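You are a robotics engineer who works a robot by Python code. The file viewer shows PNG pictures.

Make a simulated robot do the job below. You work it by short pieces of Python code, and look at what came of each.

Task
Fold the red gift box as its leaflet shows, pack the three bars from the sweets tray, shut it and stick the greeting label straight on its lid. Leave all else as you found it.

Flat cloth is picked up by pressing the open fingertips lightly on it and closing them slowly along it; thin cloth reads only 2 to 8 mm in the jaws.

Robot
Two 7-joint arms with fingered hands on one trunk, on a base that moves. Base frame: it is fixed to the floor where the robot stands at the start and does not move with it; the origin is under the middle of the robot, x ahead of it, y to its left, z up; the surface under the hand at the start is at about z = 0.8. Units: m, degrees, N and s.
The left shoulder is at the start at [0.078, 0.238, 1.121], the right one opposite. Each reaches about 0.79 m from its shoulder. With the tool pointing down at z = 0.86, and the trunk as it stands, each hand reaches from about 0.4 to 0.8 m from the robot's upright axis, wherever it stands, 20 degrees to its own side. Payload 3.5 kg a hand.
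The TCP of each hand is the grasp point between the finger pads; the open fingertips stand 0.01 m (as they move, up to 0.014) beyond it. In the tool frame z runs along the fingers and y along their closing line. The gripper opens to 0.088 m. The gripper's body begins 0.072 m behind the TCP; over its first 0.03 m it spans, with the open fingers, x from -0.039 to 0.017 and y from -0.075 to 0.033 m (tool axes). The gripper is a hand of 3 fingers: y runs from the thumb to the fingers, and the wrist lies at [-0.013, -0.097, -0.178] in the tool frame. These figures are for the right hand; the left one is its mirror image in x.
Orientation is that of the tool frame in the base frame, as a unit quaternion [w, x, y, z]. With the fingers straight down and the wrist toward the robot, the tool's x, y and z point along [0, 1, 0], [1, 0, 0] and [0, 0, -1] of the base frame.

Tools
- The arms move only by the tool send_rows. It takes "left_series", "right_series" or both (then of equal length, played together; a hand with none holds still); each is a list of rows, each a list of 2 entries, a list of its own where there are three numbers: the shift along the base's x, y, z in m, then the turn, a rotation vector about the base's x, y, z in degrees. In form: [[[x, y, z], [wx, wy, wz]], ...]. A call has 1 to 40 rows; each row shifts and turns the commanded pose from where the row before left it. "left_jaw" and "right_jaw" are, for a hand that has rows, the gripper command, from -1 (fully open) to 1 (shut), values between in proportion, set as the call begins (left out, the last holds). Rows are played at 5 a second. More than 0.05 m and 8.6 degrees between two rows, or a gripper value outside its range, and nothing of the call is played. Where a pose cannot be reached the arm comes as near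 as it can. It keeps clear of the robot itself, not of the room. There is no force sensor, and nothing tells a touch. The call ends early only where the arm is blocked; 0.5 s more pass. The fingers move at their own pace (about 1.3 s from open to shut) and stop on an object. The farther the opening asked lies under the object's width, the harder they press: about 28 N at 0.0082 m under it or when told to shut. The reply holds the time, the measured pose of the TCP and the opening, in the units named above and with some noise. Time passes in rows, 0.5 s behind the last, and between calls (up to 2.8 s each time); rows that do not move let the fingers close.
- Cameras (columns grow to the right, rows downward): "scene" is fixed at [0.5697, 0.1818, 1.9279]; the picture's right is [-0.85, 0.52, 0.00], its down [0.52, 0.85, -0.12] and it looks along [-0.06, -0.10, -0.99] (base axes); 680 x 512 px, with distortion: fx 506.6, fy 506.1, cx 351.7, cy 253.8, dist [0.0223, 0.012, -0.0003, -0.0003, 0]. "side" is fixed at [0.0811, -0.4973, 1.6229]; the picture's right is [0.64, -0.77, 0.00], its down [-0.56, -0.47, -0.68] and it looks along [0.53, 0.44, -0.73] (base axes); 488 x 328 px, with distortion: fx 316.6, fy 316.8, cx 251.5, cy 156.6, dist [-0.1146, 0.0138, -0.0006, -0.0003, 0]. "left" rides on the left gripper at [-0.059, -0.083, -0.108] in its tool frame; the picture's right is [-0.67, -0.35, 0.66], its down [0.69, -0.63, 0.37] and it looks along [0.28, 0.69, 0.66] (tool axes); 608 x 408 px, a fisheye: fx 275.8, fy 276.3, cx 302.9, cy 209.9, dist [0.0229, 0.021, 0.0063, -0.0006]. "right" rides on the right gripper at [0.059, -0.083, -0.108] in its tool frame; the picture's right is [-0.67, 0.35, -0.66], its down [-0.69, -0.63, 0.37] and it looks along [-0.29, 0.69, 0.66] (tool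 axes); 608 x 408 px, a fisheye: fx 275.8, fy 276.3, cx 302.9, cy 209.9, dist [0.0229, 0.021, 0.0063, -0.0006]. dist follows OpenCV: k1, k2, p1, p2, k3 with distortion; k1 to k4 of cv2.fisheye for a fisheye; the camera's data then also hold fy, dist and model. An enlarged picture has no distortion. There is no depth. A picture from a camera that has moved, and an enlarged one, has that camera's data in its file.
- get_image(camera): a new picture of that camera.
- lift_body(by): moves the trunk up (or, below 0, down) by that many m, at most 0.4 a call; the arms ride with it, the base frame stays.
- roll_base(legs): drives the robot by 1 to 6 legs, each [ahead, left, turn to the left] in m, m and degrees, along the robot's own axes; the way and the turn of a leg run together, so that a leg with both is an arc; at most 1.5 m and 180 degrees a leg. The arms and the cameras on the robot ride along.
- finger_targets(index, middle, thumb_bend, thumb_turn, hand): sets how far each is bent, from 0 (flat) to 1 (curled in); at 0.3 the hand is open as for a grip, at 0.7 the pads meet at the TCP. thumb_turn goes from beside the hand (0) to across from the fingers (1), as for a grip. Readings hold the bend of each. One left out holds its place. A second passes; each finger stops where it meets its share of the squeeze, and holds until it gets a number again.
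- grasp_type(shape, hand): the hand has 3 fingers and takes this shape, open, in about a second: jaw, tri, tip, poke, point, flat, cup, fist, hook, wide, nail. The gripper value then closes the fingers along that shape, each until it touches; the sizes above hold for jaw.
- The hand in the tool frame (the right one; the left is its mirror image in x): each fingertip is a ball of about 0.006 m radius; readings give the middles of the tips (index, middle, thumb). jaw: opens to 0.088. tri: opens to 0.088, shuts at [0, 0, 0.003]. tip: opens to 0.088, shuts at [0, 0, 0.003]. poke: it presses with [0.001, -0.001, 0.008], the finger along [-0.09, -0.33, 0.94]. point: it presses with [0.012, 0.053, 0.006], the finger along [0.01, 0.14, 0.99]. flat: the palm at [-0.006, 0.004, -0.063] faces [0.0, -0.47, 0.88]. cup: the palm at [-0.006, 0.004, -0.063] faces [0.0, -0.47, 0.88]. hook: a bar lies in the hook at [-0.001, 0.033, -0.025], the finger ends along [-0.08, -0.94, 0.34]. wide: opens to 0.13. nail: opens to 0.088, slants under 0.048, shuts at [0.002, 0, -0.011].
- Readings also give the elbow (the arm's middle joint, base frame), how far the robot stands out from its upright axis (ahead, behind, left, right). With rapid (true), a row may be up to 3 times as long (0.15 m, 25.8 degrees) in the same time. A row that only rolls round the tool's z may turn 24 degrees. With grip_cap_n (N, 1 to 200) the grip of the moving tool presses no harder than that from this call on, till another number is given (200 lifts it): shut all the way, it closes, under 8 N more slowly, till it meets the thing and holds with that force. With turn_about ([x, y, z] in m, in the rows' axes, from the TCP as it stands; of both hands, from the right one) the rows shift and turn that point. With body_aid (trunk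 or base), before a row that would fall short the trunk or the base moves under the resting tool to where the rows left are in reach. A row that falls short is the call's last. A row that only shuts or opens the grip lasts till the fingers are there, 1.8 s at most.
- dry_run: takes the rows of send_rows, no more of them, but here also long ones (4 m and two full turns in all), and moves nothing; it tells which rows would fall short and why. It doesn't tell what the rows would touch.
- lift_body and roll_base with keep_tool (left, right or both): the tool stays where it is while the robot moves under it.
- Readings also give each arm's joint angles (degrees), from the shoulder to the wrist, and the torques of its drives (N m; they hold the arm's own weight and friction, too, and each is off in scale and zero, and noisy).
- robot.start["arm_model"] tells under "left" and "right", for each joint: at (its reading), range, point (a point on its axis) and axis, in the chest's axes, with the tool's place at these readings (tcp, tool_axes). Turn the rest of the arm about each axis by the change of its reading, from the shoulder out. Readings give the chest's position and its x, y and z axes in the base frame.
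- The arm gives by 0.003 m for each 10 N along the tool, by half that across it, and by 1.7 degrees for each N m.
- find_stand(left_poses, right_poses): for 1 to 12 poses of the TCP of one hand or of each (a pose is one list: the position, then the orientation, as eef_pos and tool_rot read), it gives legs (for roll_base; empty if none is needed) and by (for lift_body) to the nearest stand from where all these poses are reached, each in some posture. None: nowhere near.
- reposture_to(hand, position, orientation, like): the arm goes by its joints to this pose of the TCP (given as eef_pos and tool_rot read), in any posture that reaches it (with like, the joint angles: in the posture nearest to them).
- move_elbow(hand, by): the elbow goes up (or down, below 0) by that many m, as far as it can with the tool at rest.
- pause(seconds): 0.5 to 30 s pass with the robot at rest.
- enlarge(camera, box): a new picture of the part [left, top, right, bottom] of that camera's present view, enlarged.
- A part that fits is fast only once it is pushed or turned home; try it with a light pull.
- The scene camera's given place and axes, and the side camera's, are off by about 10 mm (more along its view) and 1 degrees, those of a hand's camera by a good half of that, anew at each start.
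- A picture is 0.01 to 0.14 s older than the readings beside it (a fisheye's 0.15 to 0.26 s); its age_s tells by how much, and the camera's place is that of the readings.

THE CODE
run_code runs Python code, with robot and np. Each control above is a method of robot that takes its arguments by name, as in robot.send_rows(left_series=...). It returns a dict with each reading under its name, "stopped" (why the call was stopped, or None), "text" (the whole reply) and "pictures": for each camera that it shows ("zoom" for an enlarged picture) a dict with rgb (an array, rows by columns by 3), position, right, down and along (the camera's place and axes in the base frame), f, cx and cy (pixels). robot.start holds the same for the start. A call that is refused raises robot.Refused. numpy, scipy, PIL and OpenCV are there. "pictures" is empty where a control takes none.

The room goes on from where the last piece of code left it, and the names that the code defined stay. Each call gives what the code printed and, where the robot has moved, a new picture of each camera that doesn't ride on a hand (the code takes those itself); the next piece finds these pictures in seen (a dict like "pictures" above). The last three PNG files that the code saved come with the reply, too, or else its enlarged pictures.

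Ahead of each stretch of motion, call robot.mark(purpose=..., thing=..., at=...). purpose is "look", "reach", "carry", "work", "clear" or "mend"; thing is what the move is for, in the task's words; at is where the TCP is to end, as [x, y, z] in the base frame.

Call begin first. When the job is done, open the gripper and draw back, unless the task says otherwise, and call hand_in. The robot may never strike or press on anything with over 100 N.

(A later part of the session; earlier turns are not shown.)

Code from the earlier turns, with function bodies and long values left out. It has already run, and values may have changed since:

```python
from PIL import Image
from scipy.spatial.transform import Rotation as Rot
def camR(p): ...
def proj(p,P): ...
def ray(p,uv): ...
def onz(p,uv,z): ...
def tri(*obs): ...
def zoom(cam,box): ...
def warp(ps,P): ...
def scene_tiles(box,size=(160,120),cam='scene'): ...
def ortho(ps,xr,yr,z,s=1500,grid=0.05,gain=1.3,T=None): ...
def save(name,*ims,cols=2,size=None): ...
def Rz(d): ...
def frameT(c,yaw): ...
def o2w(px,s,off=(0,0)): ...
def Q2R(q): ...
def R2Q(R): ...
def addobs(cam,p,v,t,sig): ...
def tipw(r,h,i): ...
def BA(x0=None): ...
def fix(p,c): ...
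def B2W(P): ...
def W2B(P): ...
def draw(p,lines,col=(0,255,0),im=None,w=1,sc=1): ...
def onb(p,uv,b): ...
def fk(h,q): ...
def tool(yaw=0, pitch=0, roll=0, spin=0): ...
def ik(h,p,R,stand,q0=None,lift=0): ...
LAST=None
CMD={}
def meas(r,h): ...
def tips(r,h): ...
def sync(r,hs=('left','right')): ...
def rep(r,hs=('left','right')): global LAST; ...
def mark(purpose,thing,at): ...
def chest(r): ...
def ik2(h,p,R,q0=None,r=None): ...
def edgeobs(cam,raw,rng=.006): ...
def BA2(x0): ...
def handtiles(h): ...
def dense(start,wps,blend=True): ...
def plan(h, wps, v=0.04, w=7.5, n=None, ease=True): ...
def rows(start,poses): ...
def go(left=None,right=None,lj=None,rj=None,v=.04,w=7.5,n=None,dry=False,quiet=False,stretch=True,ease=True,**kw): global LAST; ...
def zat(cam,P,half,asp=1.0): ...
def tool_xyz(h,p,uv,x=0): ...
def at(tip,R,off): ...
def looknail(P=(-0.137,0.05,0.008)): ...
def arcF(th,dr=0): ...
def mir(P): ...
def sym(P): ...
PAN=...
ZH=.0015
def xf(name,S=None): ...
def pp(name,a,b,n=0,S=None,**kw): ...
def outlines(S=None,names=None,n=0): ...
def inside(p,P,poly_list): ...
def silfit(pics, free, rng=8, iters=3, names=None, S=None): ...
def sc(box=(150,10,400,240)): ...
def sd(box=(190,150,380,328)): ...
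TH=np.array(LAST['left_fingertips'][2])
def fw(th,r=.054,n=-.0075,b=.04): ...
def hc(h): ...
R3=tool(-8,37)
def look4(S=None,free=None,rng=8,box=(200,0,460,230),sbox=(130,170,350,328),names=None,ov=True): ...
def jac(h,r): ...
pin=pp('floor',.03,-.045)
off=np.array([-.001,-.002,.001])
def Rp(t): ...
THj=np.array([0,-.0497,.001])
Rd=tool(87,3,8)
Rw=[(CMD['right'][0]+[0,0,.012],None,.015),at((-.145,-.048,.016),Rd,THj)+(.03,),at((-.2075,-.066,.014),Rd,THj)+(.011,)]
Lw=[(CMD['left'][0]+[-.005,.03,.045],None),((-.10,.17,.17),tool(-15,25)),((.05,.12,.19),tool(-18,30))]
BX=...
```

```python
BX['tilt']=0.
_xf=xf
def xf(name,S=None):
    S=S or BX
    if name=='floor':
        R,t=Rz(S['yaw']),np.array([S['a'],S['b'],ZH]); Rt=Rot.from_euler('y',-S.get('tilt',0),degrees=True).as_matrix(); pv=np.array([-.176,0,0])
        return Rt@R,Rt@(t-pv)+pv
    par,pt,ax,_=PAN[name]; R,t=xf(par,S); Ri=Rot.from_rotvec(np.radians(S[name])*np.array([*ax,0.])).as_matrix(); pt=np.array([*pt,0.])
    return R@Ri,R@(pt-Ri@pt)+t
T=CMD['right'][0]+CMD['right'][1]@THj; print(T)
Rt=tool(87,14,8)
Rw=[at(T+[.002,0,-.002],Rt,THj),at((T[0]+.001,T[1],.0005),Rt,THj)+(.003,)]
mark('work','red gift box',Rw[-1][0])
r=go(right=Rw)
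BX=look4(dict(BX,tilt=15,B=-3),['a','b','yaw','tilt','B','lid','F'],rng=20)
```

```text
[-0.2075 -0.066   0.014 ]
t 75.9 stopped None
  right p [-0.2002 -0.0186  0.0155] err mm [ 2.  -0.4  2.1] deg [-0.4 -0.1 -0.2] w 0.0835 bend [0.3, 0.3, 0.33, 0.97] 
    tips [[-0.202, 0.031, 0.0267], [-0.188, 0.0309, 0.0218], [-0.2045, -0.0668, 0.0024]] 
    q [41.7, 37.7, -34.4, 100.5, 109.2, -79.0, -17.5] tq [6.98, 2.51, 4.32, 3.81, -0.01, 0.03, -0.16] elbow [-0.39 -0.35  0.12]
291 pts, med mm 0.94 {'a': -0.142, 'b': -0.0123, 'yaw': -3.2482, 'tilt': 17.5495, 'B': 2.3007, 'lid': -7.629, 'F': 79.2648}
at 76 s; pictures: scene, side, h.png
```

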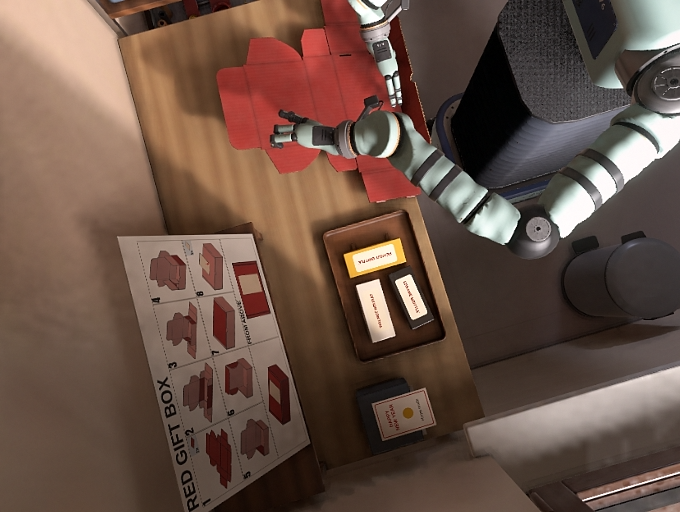

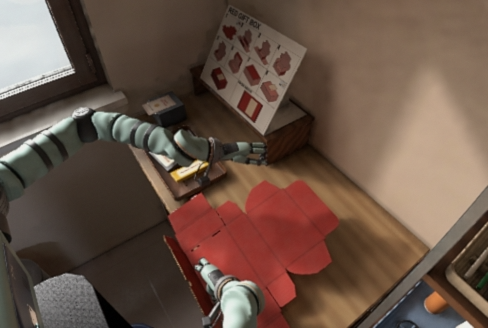

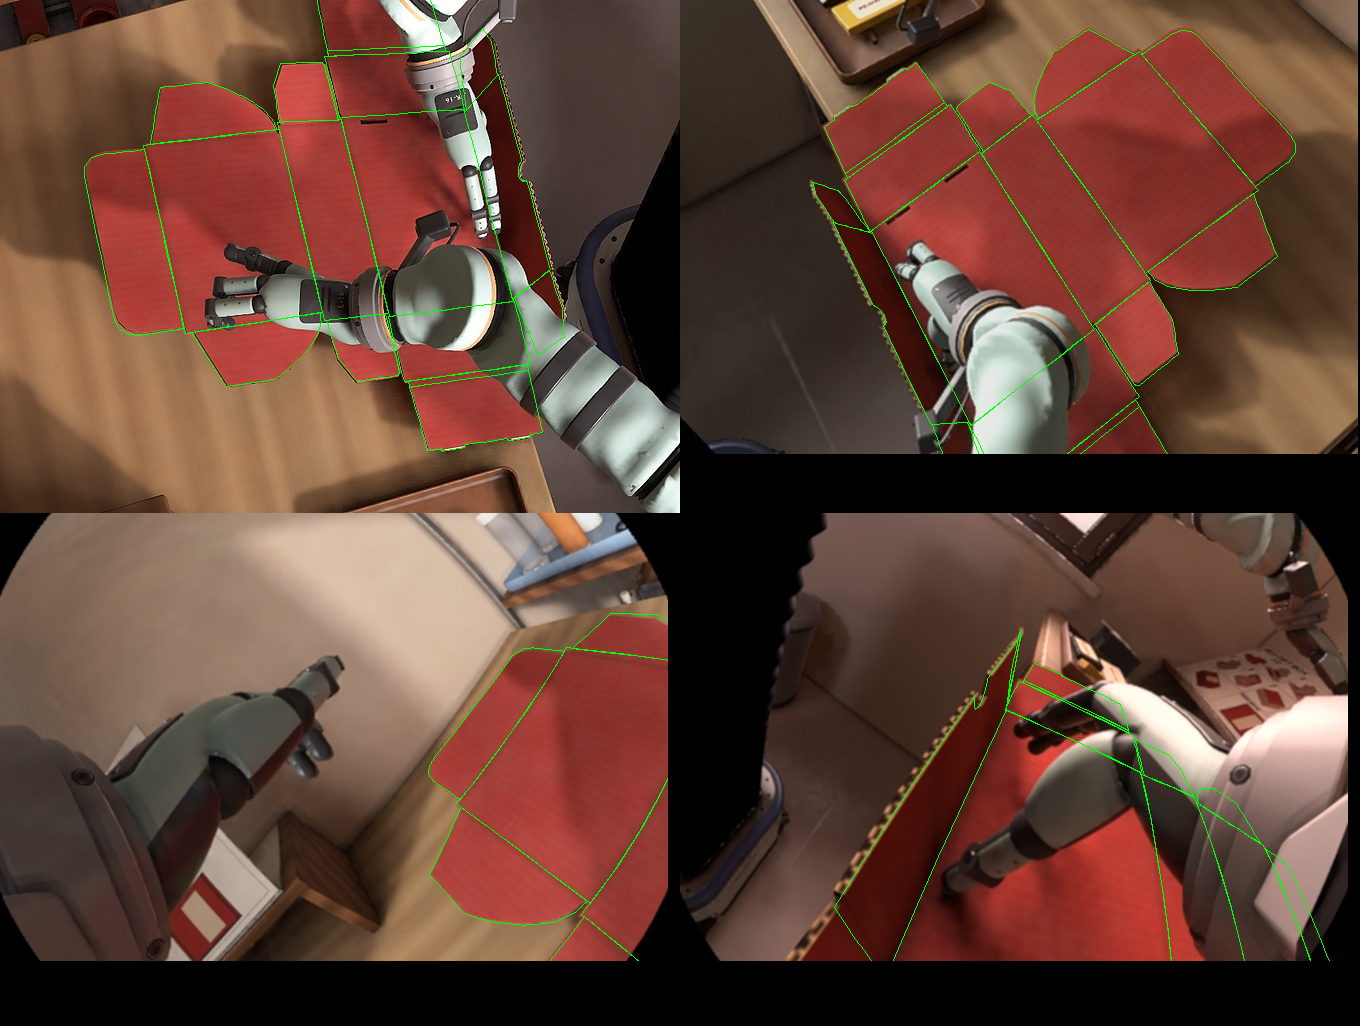

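```python
BX['F']=80.
E=pp('tuck',.3336,.04); print(E)
IXh=np.array([-0.0073,0.0292,-0.0135])
for pit in (15,22,28):
    Rh=tool(-10,pit); print(pit,ik2('left',*at(E+[.024,0,-.008],Rh,IXh)))
    go([at(E+[.01,0.02,.04],Rh,IXh),at(E+[.024,0,.01],Rh,IXh),at(E+[.024,0,-.010],Rh,IXh)],dry=True)
```

```text
[0.1796 0.0088 0.0977]
15 (array([ 93.,   4., -88.,  11.,  75., -26.,  45.]), 53.7, array([-0.28,  0.17,  0.27]), array([-0.01,  0.08,  0.21]))
7 rows: left hand would fall short: row 5, 6 (row 5: the arm is stretched; short by 0.036 m and 3.0 degrees; the last pose is in reach with the trunk moved by -0.15 m; with body_aid the robot looks for a place from which the rows are in reach)
left fingertips at the last pose, as now bent (base frame): [[0.64, -0.294, 0.888], [0.65, -0.281, 0.885], [0.631, -0.328, 0.912]]
22 (array([ 91.,   3., -88.,  11.,  59., -20.,  57.]), 47.4, array([-0.28,  0.17,  0.26]), array([-0.02,  0.08,  0.19]))
7 rows: left hand would fall short: row 5, 6 (row 5: the arm is stretched; short by 0.026 m and 1.0 degrees; the last pose is in reach with the trunk moved by -0.1 m; with body_aid the robot looks for a place from which the rows are in reach)
left fingertips at the last pose, as now bent (base frame): [[0.64, -0.294, 0.887], [0.651, -0.281, 0.885], [0.628, -0.327, 0.912]]
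28 (array([ 90.,   3., -89.,  11.,  39., -17.,  75.]), 44.1, array([-0.28,  0.17,  0.25]), array([-0.02,  0.08,  0.18]))
7 rows: left hand would fall short: row 5, 6 (row 5: the arm is stretched; short by 0.02 m and 1.0 degrees; the last pose is in reach with the trunk moved by -0.15 m; with body_aid the robot looks for a place from which the rows are in reach)
left fingertips at the last pose, as now bent (base frame): [[0.641, -0.294, 0.887], [0.651, -0.281, 0.885], [0.626, -0.326, 0.912]]
at 76 s; pictures: scene, side
```

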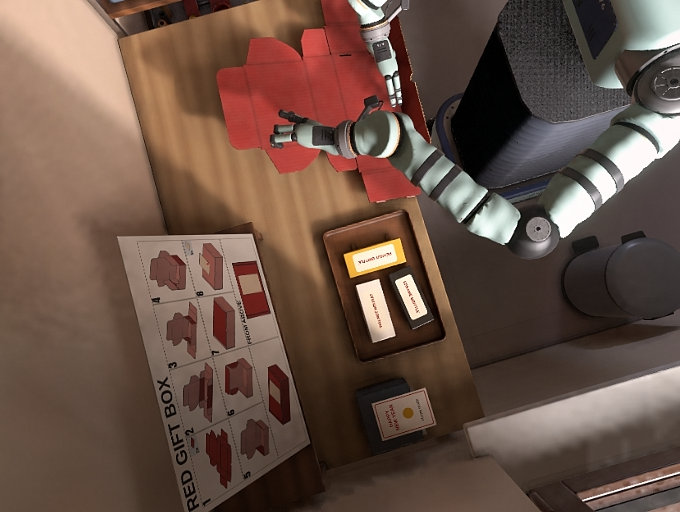

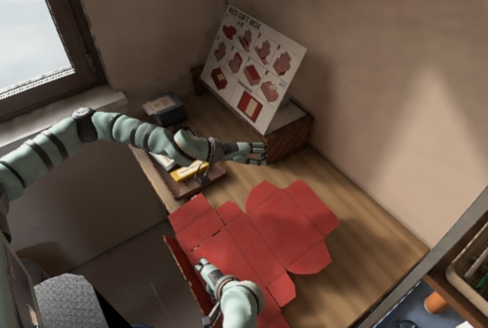

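```python
mark('reach','lid of the red gift box',(.12,.12,.19))
r=robot.roll_base(legs=[[0.07,-0.015,0]],keep_tool='right'); sync(r,['left']); rep(r); print(r['text'][:200],W2B(r['robot x, y, heading']))
BX=look4(BX,['a','b','yaw','tilt','B','lid','F'],rng=20)
E=pp('tuck',.3336,.04); print(E)
Rh=tool(-10,12)
go([at(E+[.01,0.02,.04],Rh,IXh),at(E+[.024,0,.01],Rh,IXh),at(E+[.024,0,-.010],Rh,IXh)],dry=True)
```

```text
t 78.6 stopped None
  left p [0.1195 0.1019 0.1935] err mm [0. 0. 0.] deg [0. 0. 0.] w 0.04 bend [0.59, 0.53, 0.75, 0.14] 
    tips [[0.134, 0.0896, 0.2192], [0.1431, 0.1036, 0.2172], [0.1225, 0.0564, 0.2436]] 
    q [83.3, 49.5, -66.8, 90.5, 42.1, -52.2, 78.9] tq [14.23, 5.23, 6.58, 0.43, -0.31, 0.1, 0.05] elbow [-0.22  0.39  0.31]
  right p [-0.2011 -0.0199  0.014 ] err mm [ 1.1 -1.7  0.6] deg [-0.6  0.  -0.3] w 0.0787 bend [0.3, 0.3, 0.38, 0.97] 
    tips [[-0.2028, 0.0297, 0.0251], [-0.1888, 0.0296, 0.0202], [-0.2066, -0.0655, 0.0026]] 
    q [34.2, 39.4, -36.3, 116.1, 99.9, -76.1, -8.1] tq [6.46, 2.13, 4.36, 4.1, -0.11, 0.26, -0.23] elbow [-0.35 -0.38  0.1 ]
time_s: 78.6
left_eef_pos: [0.583, -0.1824, 0.9935]
left_tool_rot: [0.227, 0.847, 0.463, 0.126]
left_width: 0.04
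left_shape: hook
left_bend: [0.59, 0.53, 0.75, 0.14]
left_fingertips: [[-0.0072, 0.0281 [ -0.5717   0.0205 -15.3   ]
280 pts, med mm 0.93 {'a': -0.1423, 'b': -0.012, 'yaw': -3.4101, 'tilt': 17.966, 'B': 1.439, 'lid': -2.257, 'F': 77.9699}
[0.1749 0.0081 0.1142]
6 rows: every row is in reach
at 81 s; pictures: scene, side, h.png
```

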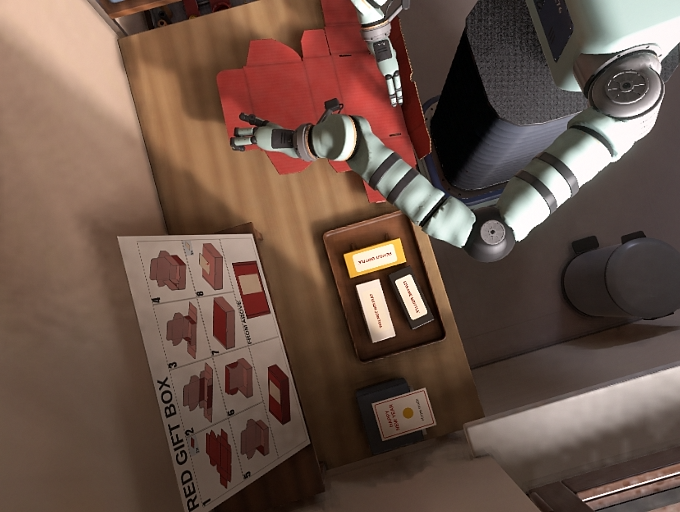

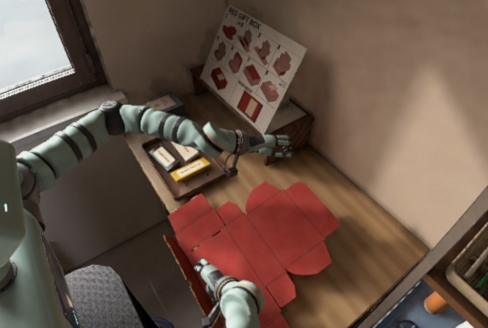

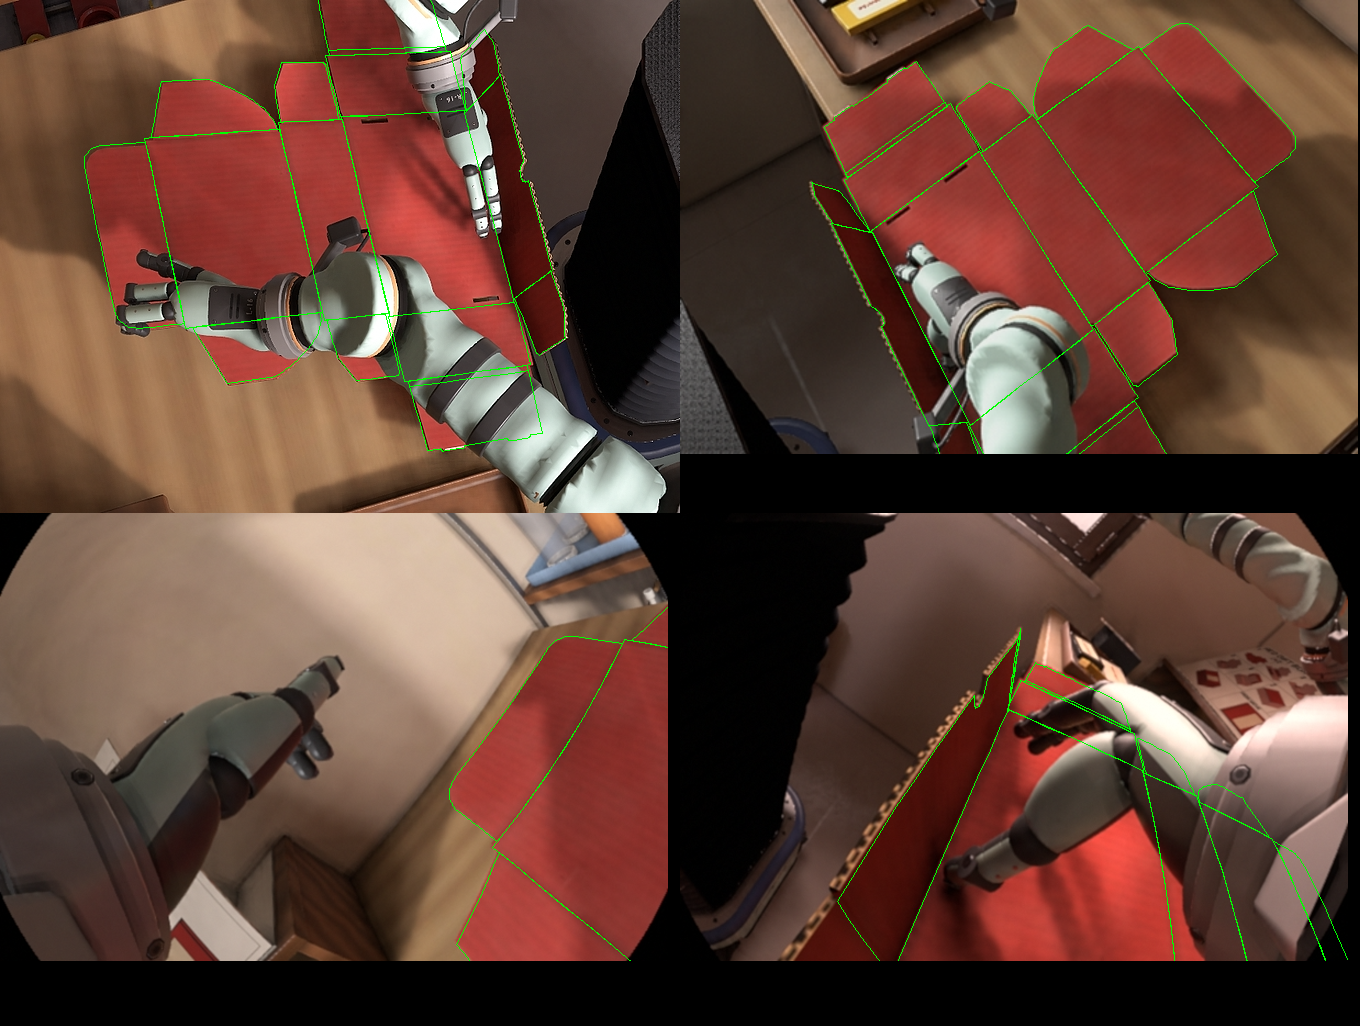

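```python
E=pp('tuck',.3336,.01); print(E); Rh=tool(-10,16)
Lw=[at(E+[.015,0.02,.04],Rh,IXh),at(E+[.027,0,.015],Rh,IXh),at(E+[.027,0,-.010],Rh,IXh)+(.02,)]
mark('reach','lid of the red gift box',Lw[-1][0])
if go(Lw,dry=True):
    r=go(Lw,lj=-0.68); print(r['left_fingertips'])
    BX=look4(BX,['tilt','B','lid'],rng=15); print(pp('tuck',.3336,.01))
    T=tips(LAST,'left')[0]; save('g.png',zat('left',T,70),zat('side',T,25),zat('scene',T,40),zat('right',T,50))
```

```text
[ 0.1732 -0.0219  0.1137]
7 rows: every row is in reach
t 83.2 stopped None
  left p [ 0.1795 -0.0075  0.0828] err mm [2.  2.9 0.2] deg [-0.2 -0.1  0.2] w 0.0334 bend [0.71, 0.66, 0.78, 0.13] 
    tips [[0.194, -0.016, 0.1048], [0.1984, -0.0014, 0.1013], [0.2006, -0.0522, 0.1283]] 
    q [90.8, 9.4, -71.1, 31.1, 54.6, -45.2, 62.2] tq [16.0, 4.09, 3.51, 0.67, -0.12, 0.23, 0.04] elbow [-0.2   0.19  0.27]
[[-0.0059, 0.0212, -0.0167], [0.0092, 0.022, -0.0129], [-0.0405, 0.0399, -0.0357]]
241 pts, med mm 0.74 {'tilt': 15.5922, 'B': 0.8873, 'lid': -2.606}
[ 0.1786 -0.0219  0.0955]
at 86 s; pictures: scene, side, h.png, g.png
```

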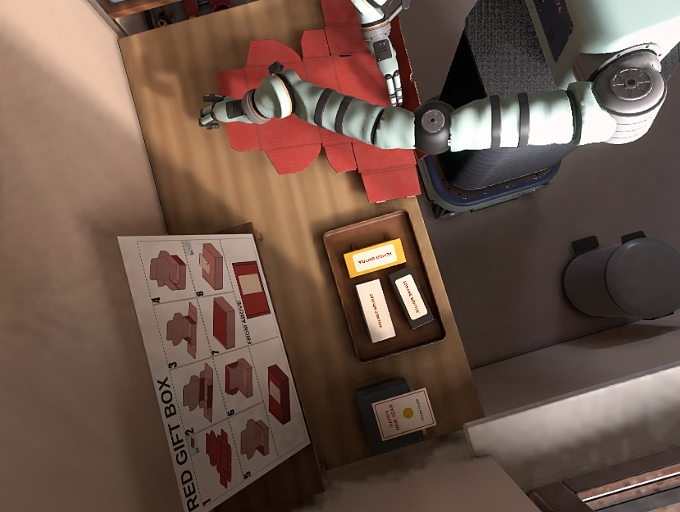

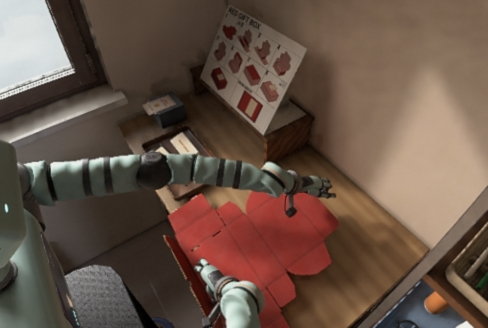

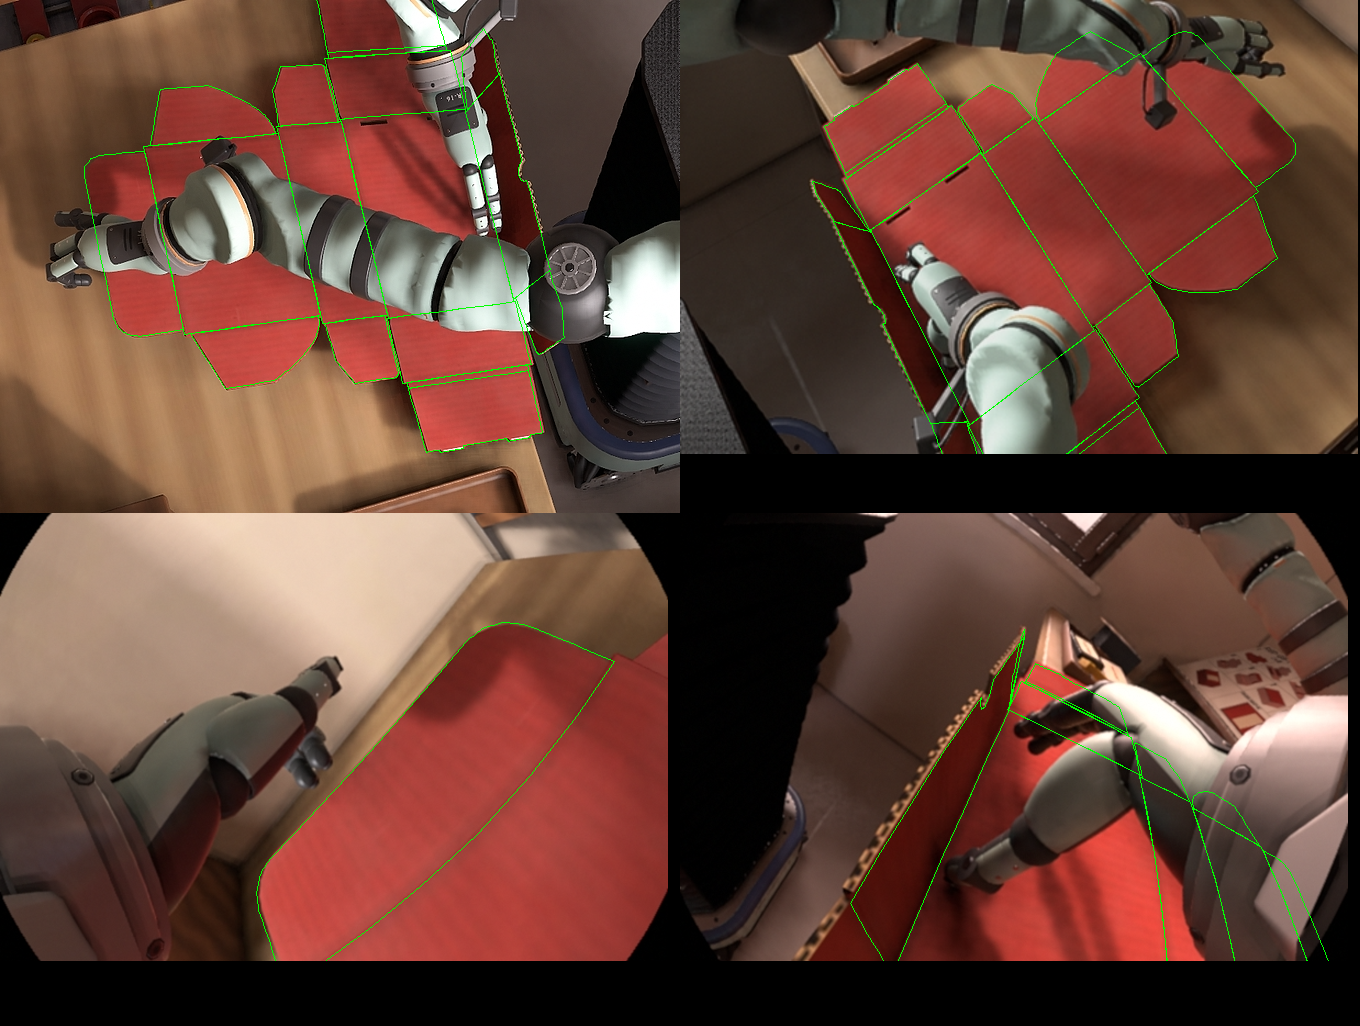

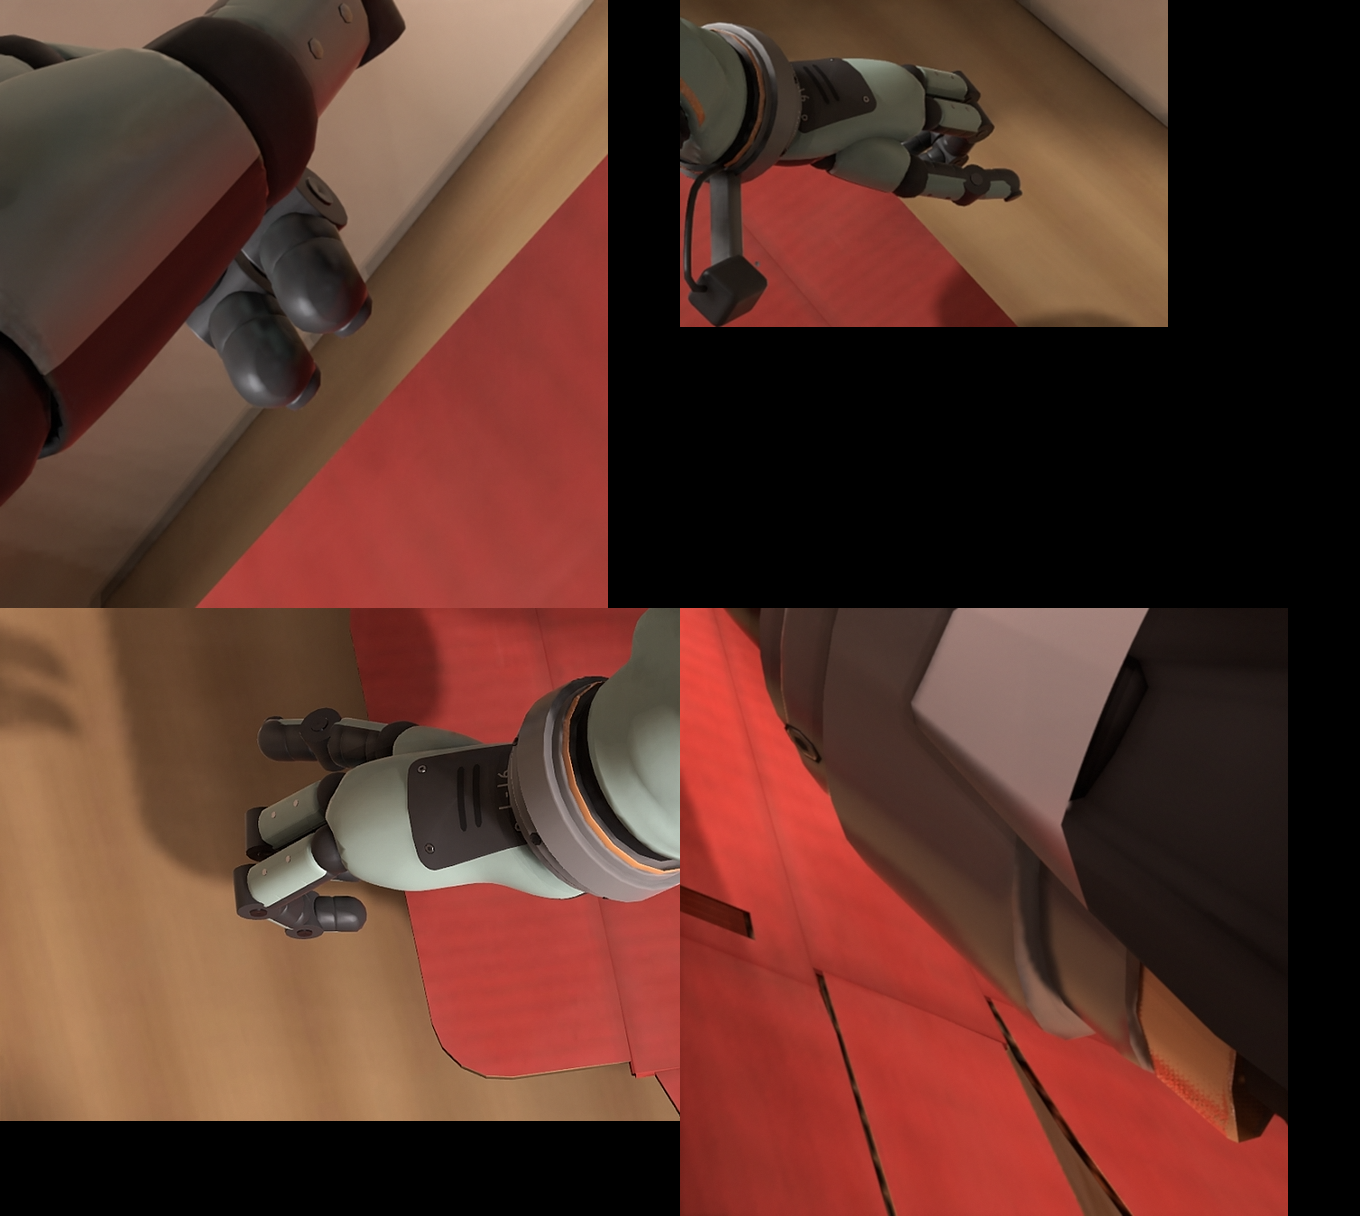

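```python
sync(LAST,['left']); IXh=np.array(LAST['left_fingertips'][0]); Rh=CMD['left'][1]
def tk(d,n,S=None,b=.016,**kw): return pp('tuck',.3336-d,b,n,S=S,**kw)
Lw=[at(tk(-.013,-.015),Rh,IXh),at(tk(.009,-.013),Rh,IXh)+(.012,),at(tk(.011,-.004),Rh,IXh)+(.008,)]
mark('reach','lid of the red gift box',Lw[-1][0])
r=go(Lw,v=.015)
T=tips(LAST,'left')[0]; save('g.png',zat('left',T,70),zat('scene',T,40))
BX=look4(BX,['tilt','B','lid'],rng=12); R,t=xf('tuck'); print([R.T@(x-t) for x in tips(LAST,'left')])
```

```text
t 88.0 stopped None
  left p [ 0.1528 -0.0086  0.0661] err mm [-1.9 -1.9 -1. ] deg [-0. -0.  0.] w 0.0334 bend [0.71, 0.66, 0.78, 0.13] 
    tips [[0.1673, -0.0171, 0.0881], [0.1717, -0.0025, 0.0846], [0.1739, -0.0533, 0.1116]] 
    q [88.3, 15.7, -75.9, 47.1, 50.2, -51.3, 76.5] tq [15.81, 3.11, 4.59, 0.54, -0.17, 0.18, 0.02] elbow [-0.2   0.22  0.27]
239 pts, med mm 0.83 {'tilt': 17.2691, 'B': 1.0047, 'lid': -2.8633}
[array([ 0.3206,  0.014 , -0.0146]), array([ 0.323 ,  0.0287, -0.0191]), array([ 0.3353, -0.0214,  0.0065])]
at 89 s; pictures: scene, side, g.png, h.png
```

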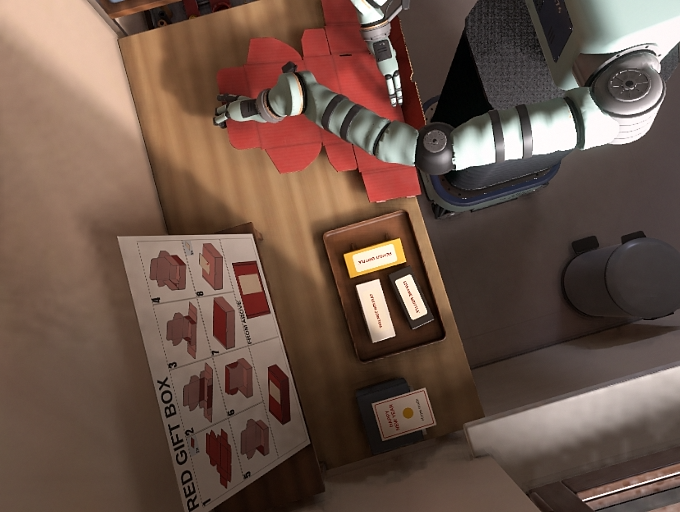

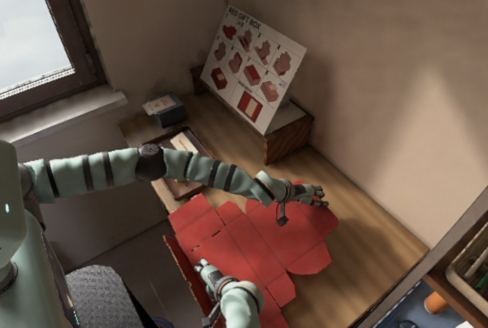

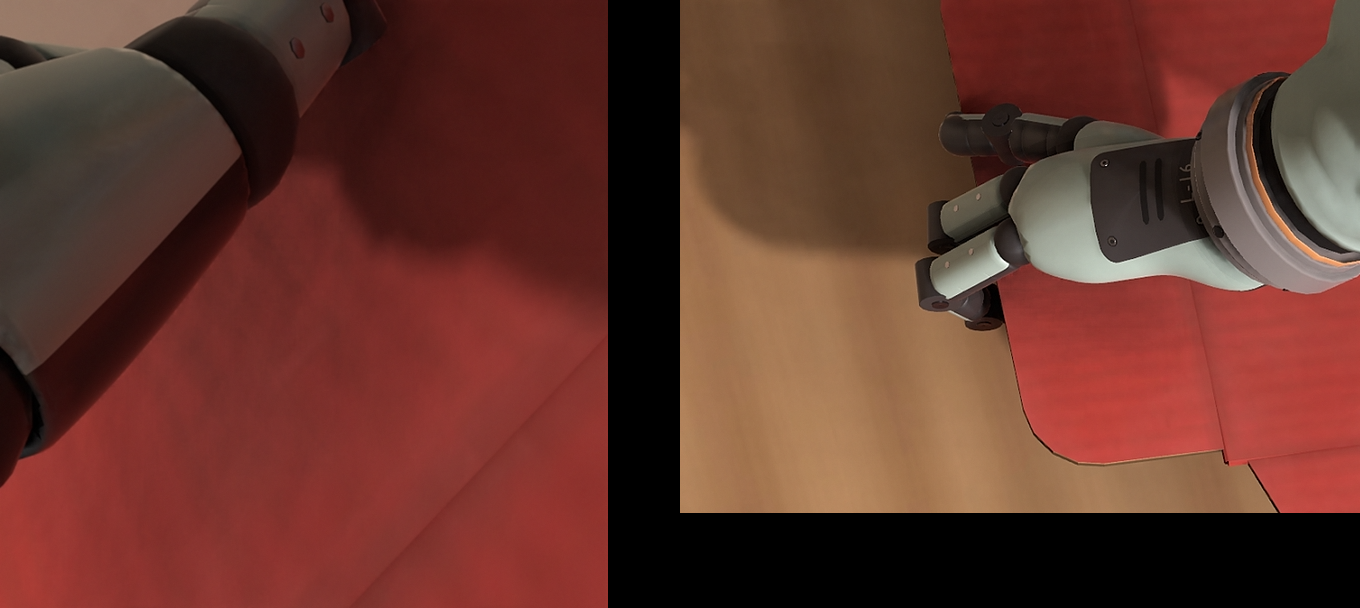

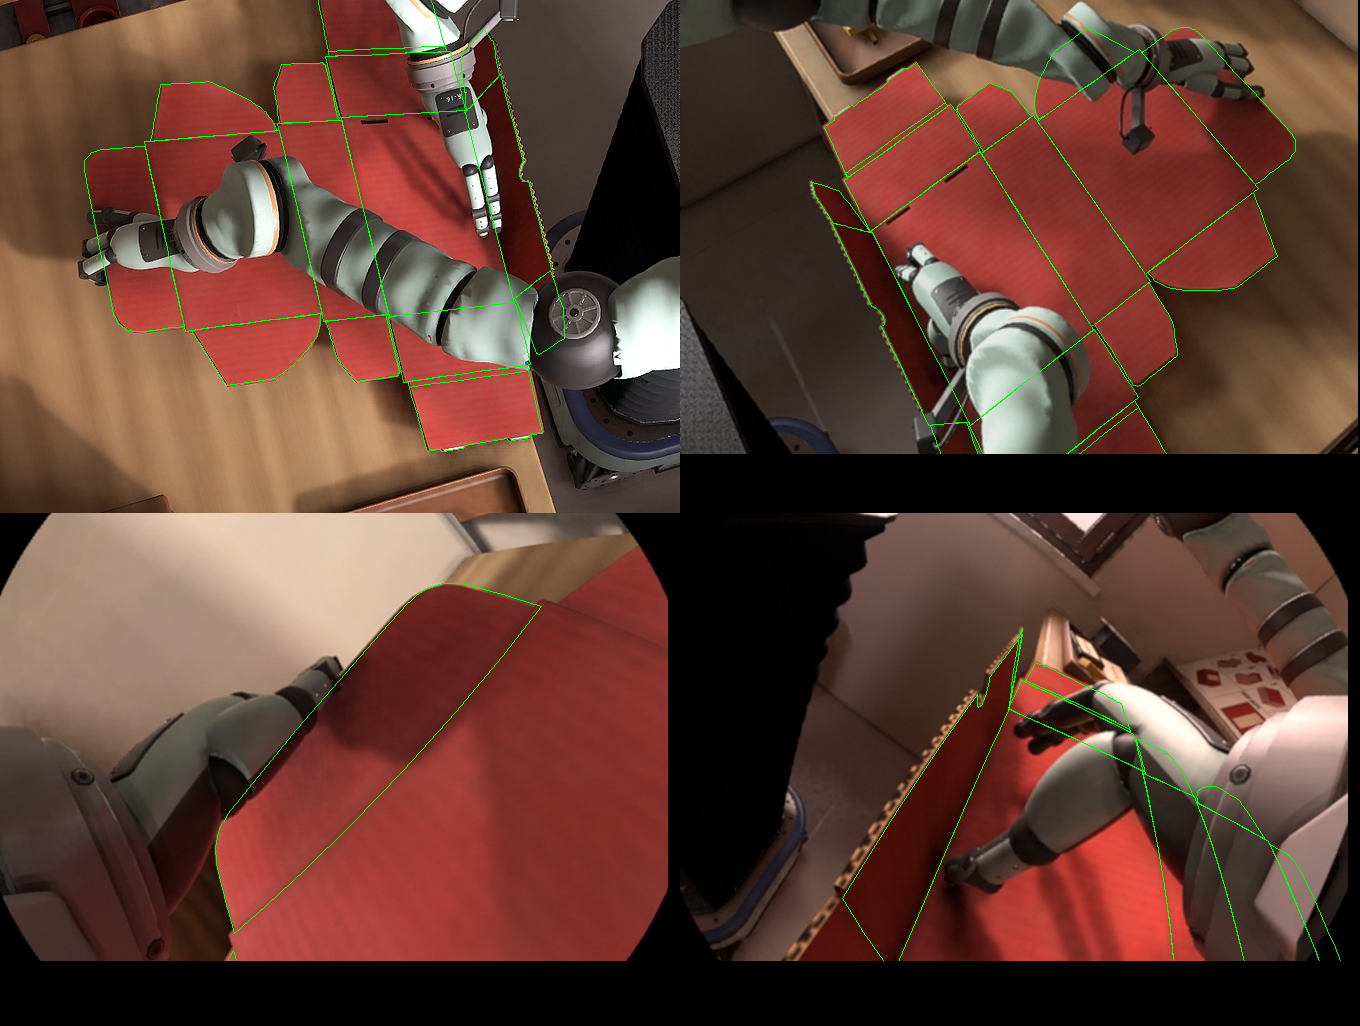

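```python
def hookpose(S,pitch,d,b=.014,yaw=None):
    return at(tk(d,-.0075,S=S,b=b),tool(S['yaw']-4 if yaw is None else yaw,pitch),IXh)
flat=dict(BX,tilt=0.)
MRh=np.array([-0.0096,0.038,0.0035])
Rp1=tool(20+BX['yaw'],-1,12)
pm=pp('floor',.048,-.082,S=flat); pm[2]=0
CMD['right']=(CMD['right'][0]+[.001,-.0015,0],CMD['right'][1])
Rw=[(CMD['right'][0]+[.012,0,.02],None,.012),at(pm+[-.02,.04,.05],tool(60,3,10),MRh),at(pm+[0,0,.042],Rp1,MRh)]
mark('work','red gift box',at(pm+[0,0,.008],Rp1,MRh)[0])
if go(right=Rw,dry=True):
    r=go(right=Rw,rj=-.43); print(r['right_fingertips']); MRh=np.array(r['right_fingertips'][1])
    BX=look4(BX,['a','b','yaw','tilt','B','lid'],rng=12); R,t=xf('tuck'); print([R.T@(x-t) for x in tips(LAST,'left')])
```

```text
13 rows: every row is in reach
t 92.2 stopped None
  right p [-0.139  -0.1004  0.0492] err mm [-0.9 -1.   1.1] deg [-0.2  0.5 -0.3] w 0.0649 bend [0.41, 0.41, 0.4, 0.99] 
    tips [[-0.1056, -0.085, 0.0452], [-0.1013, -0.0979, 0.0436], [-0.1761, -0.1114, 0.0466]] 
    q [36.6, 48.5, -34.4, 130.2, 67.5, -94.1, 80.8] tq [6.11, 3.55, 5.05, 3.75, -0.29, 0.22, -0.13] elbow [-0.35 -0.41  0.14]
[[0.0045, 0.0365, 0.0041], [-0.0091, 0.037, 0.0028], [-0.0008, -0.0386, 0.0035]]
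322 pts, med mm 0.77 {'a': -0.1486, 'b': -0.011, 'yaw': -3.4863, 'tilt': 14.8106, 'B': 4.8039, 'lid': -4.7502}
[array([ 0.3254,  0.0142, -0.0099]), array([ 0.3294,  0.0284, -0.0147]), array([ 0.3415, -0.0218,  0.0108])]
at 92 s; pictures: scene, side, h.png
```

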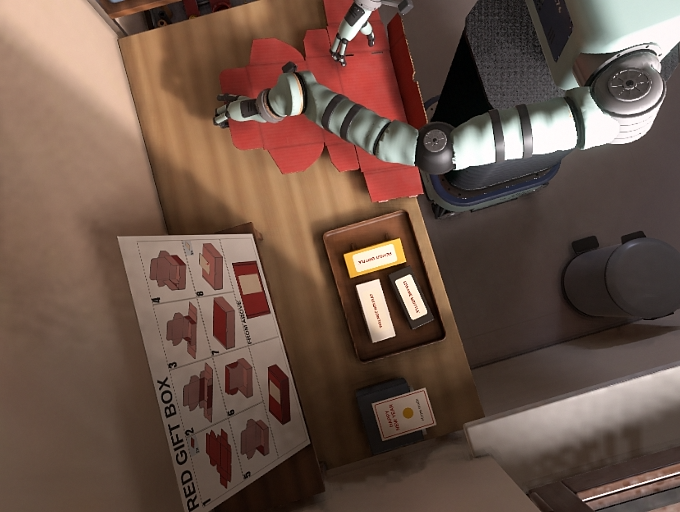

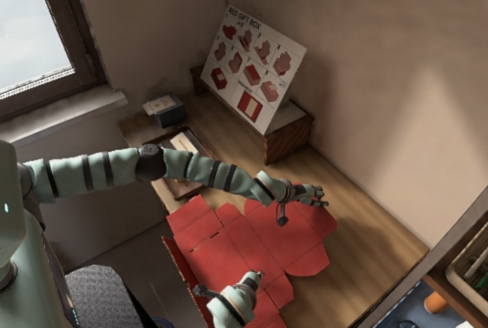

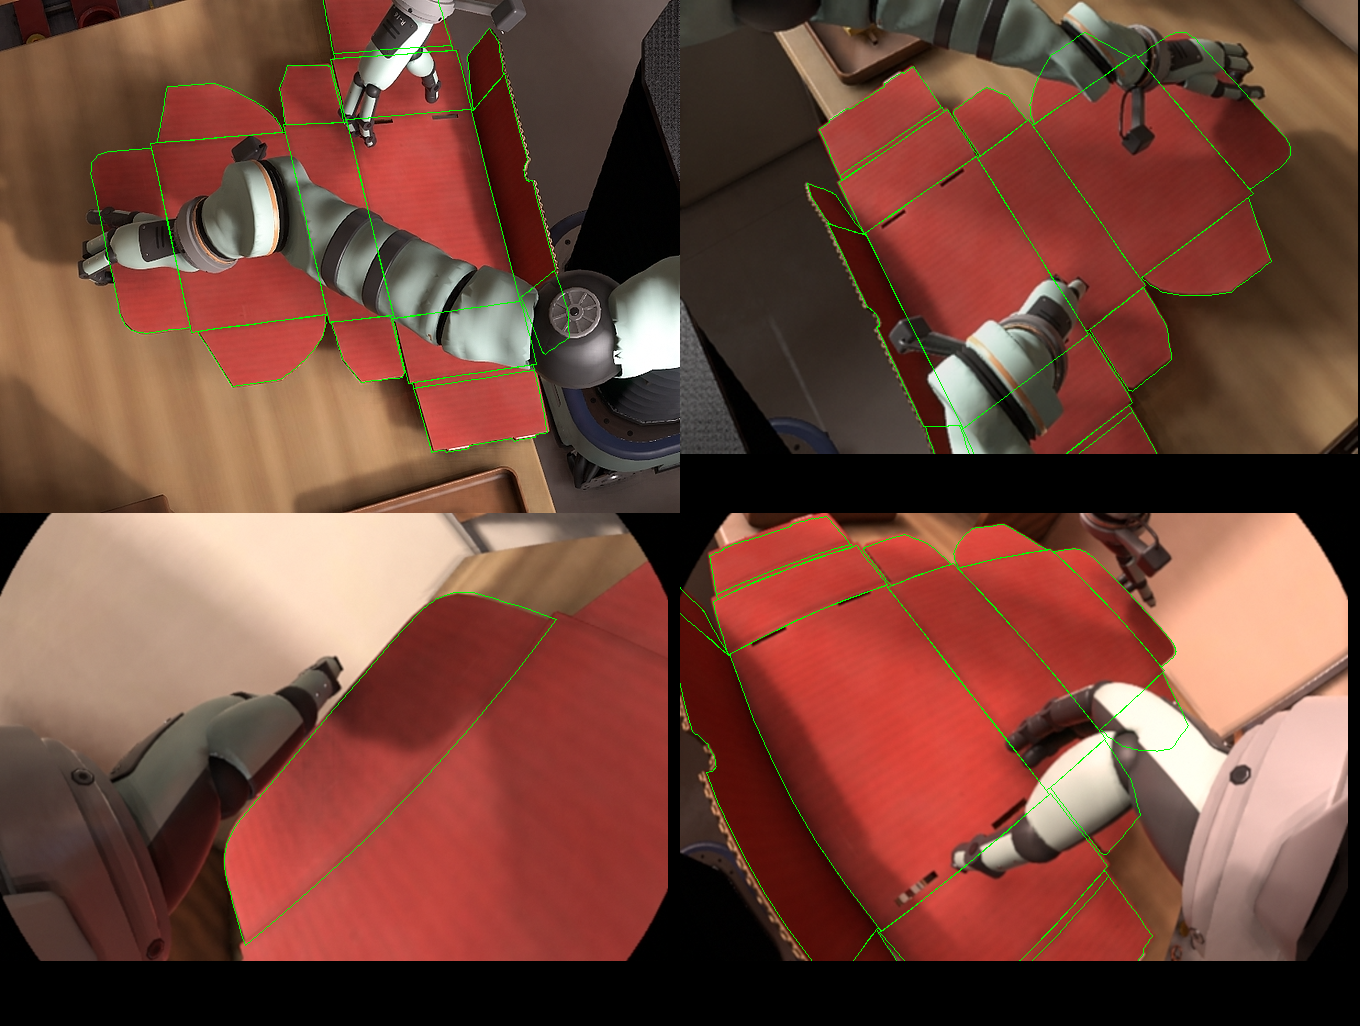

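```python
flat=dict(BX,tilt=0.)
Rp1=tool(36+BX['yaw'],0,8)
pm=pp('floor',.05,-.082,S=flat); pm[2]=0
S1=[dict(BX,tilt=t,B=B,lid=l) for t,B,l in ((14.8,3,-2.5),(10,9,0),(5,16,3),(0,24,5))]
Lw=[hookpose(S,16,.014) for S in S1]
for S in S1: print(tk(0,0,S=S))
Rw=[at(pm+[0,0,z],Rp1,MRh) for z in (.028,.022,.015,.006)]
mark('work','back wall of the red gift box',Lw[-1][0])
r=go([w+(.004,) for w in Lw],[Rw[0]+(.007,)]+[w+(.005,) for w in Rw[1:]],n=6)
BX=look4(S1[-1],['a','b','yaw','B','lid'],rng=12); R,t=xf('tuck'); print([R.T@(x-t) for x in tips(LAST,'left')])
```

```text
[ 0.1715 -0.0153  0.0988]
[ 0.1692 -0.0151  0.1045]
[ 0.1633 -0.0145  0.1143]
[ 0.1549 -0.0135  0.1246]
t 94.9 stopped None
  left p [ 0.1304 -0.0079  0.0881] err mm [-0.9 -0.9 -1.2] deg [ 0.   0.1 -0.2] w 0.0337 bend [0.71, 0.66, 0.78, 0.13] 
    tips [[0.1448, -0.0173, 0.1101], [0.1491, -0.0012, 0.1065], [0.1533, -0.0519, 0.1334]] 
    q [88.1, 20.2, -74.0, 59.5, 50.1, -62.7, 85.4] tq [16.98, 3.33, 5.72, 0.77, -0.32, 0.21, 0.03] elbow [-0.19  0.25  0.27]
  right p [-0.1405 -0.1095  0.0141] err mm [-1.  -1.   4.1] deg [-0.4 -0.2 -0.4] w 0.0654 bend [0.41, 0.41, 0.4, 0.99] 
    tips [[-0.1123, -0.0858, 0.0106], [-0.1041, -0.0969, 0.0096], [-0.173, -0.1303, 0.0105]] 
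    q [33.0, 50.3, -35.5, 125.2, 66.8, -80.1, 54.3] tq [2.21, 3.97, 2.4, 1.78, 0.08, -0.58, -0.17] elbow [-0.37 -0.42  0.14]
277 pts, med mm 0.75 {'a': -0.1568, 'b': -0.0116, 'yaw': -3.4887, 'B': 19.5095, 'lid': 10.2664}
[array([ 0.3257,  0.0127, -0.0091]), array([ 0.3268,  0.0291, -0.0139]), array([ 0.3464, -0.0213,  0.0058])]
at 95 s; pictures: scene, side, h.png
```

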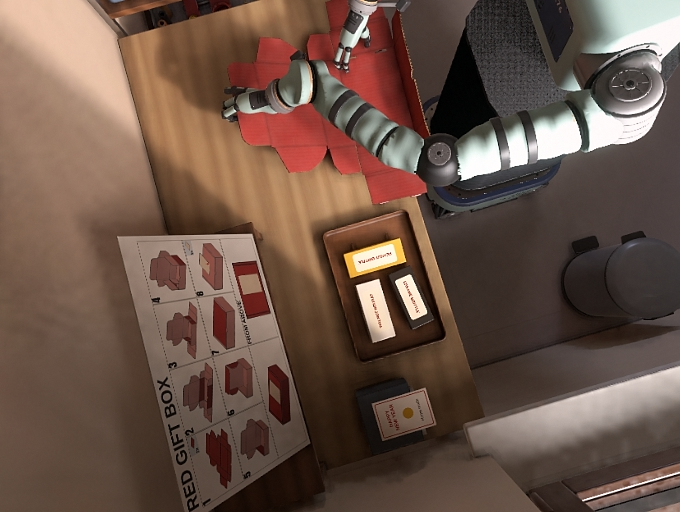

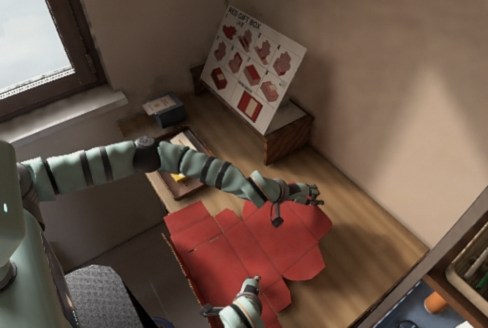

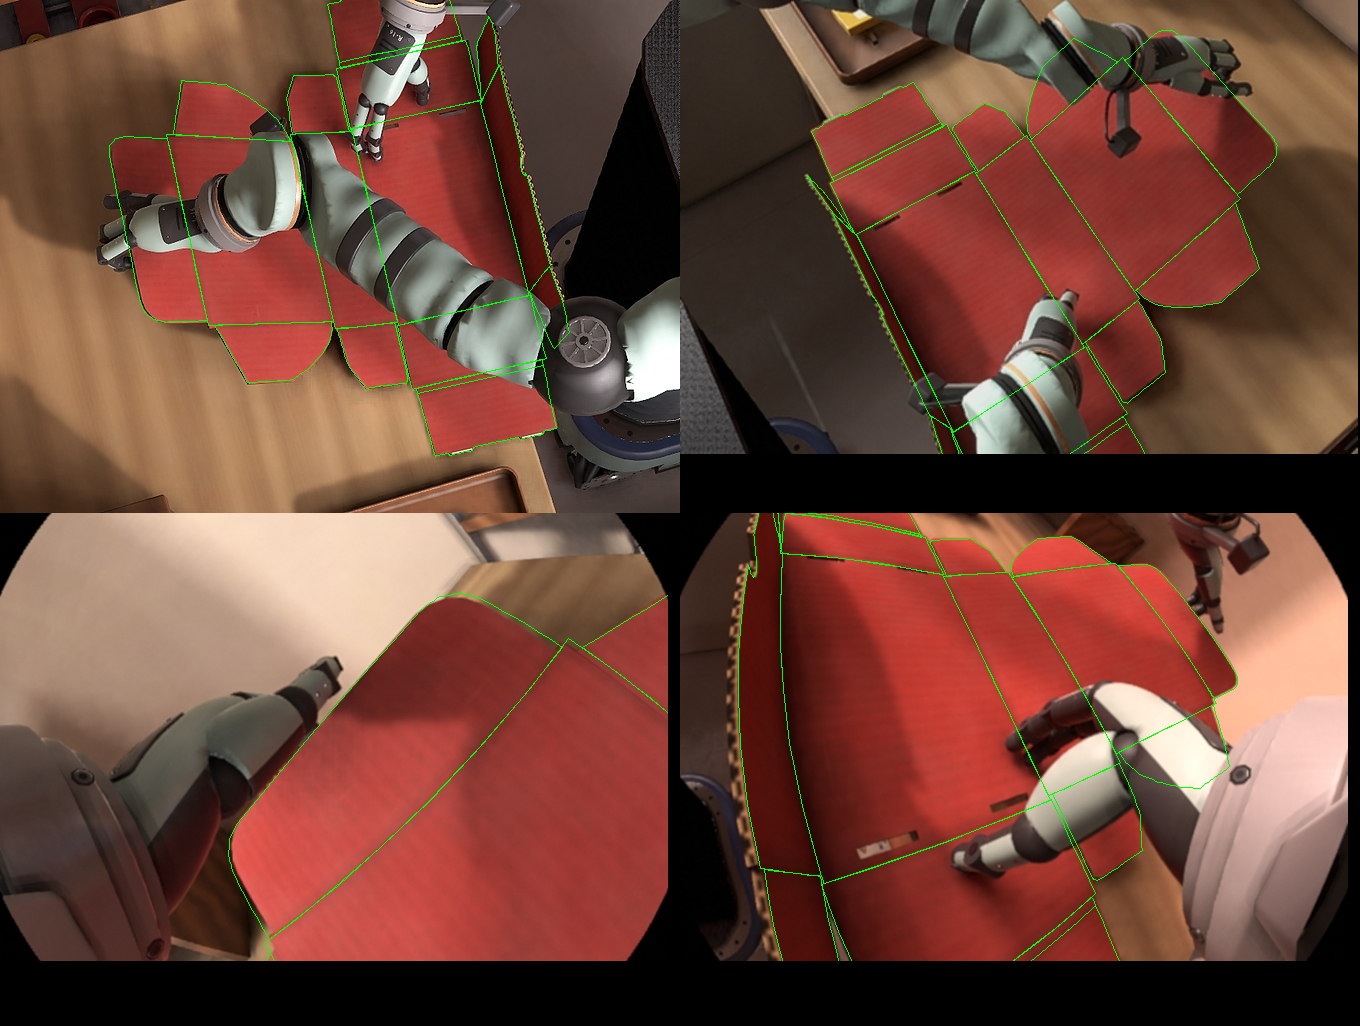

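```python
def hk(B,l,d=None,b=.014):
    ab=B+l; pit=np.interp(ab,[55,90,130,160],[16,6,-8,-15])
    if d is None: d=np.interp(ab-pit,[0,30,60,90,120],[.013,.016,.021,.028,.033])
    return hookpose(dict(BX,B=B,lid=l),pit,d,b=b)
mark('work','back wall of the red gift box',hk(60,20)[0])
r=go([hk(22,11),hk(28,13),hk(35,15),hk(42,17)],v=.022)
BX=look4(dict(BX,B=42,lid=17),['a','b','yaw','B','lid','tuck'],rng=12); R,t=xf('tuck'); print([R.T@(x-t) for x in tips(LAST,'left')])
```

```text
t 96.7 stopped None
  left p [ 0.0439 -0.0057  0.1742] err mm [-2.1 -2.8 -0.3] deg [-0.1 -0.1 -0.3] w 0.0337 bend [0.71, 0.66, 0.73, 0.13] 
    tips [[0.058, -0.0149, 0.1966], [0.0629, 0.001, 0.1923], [0.0689, -0.0509, 0.2194]] 
    q [91.9, 32.0, -69.5, 90.5, 62.9, -89.0, 101.4] tq [14.67, 3.12, 6.41, 0.69, -0.07, 0.04, -0.06] elbow [-0.19  0.3   0.32]
277 pts, med mm 0.6 {'a': -0.1605, 'b': -0.0135, 'yaw': -2.5698, 'B': 46.7589, 'lid': 9.0439, 'tuck': 3.8529}
[array([ 0.3147,  0.0084, -0.0062]), array([ 0.3132,  0.0245, -0.012 ]), array([ 0.3407, -0.0271, -0.0055])]
at 97 s; pictures: scene, side, h.png
```

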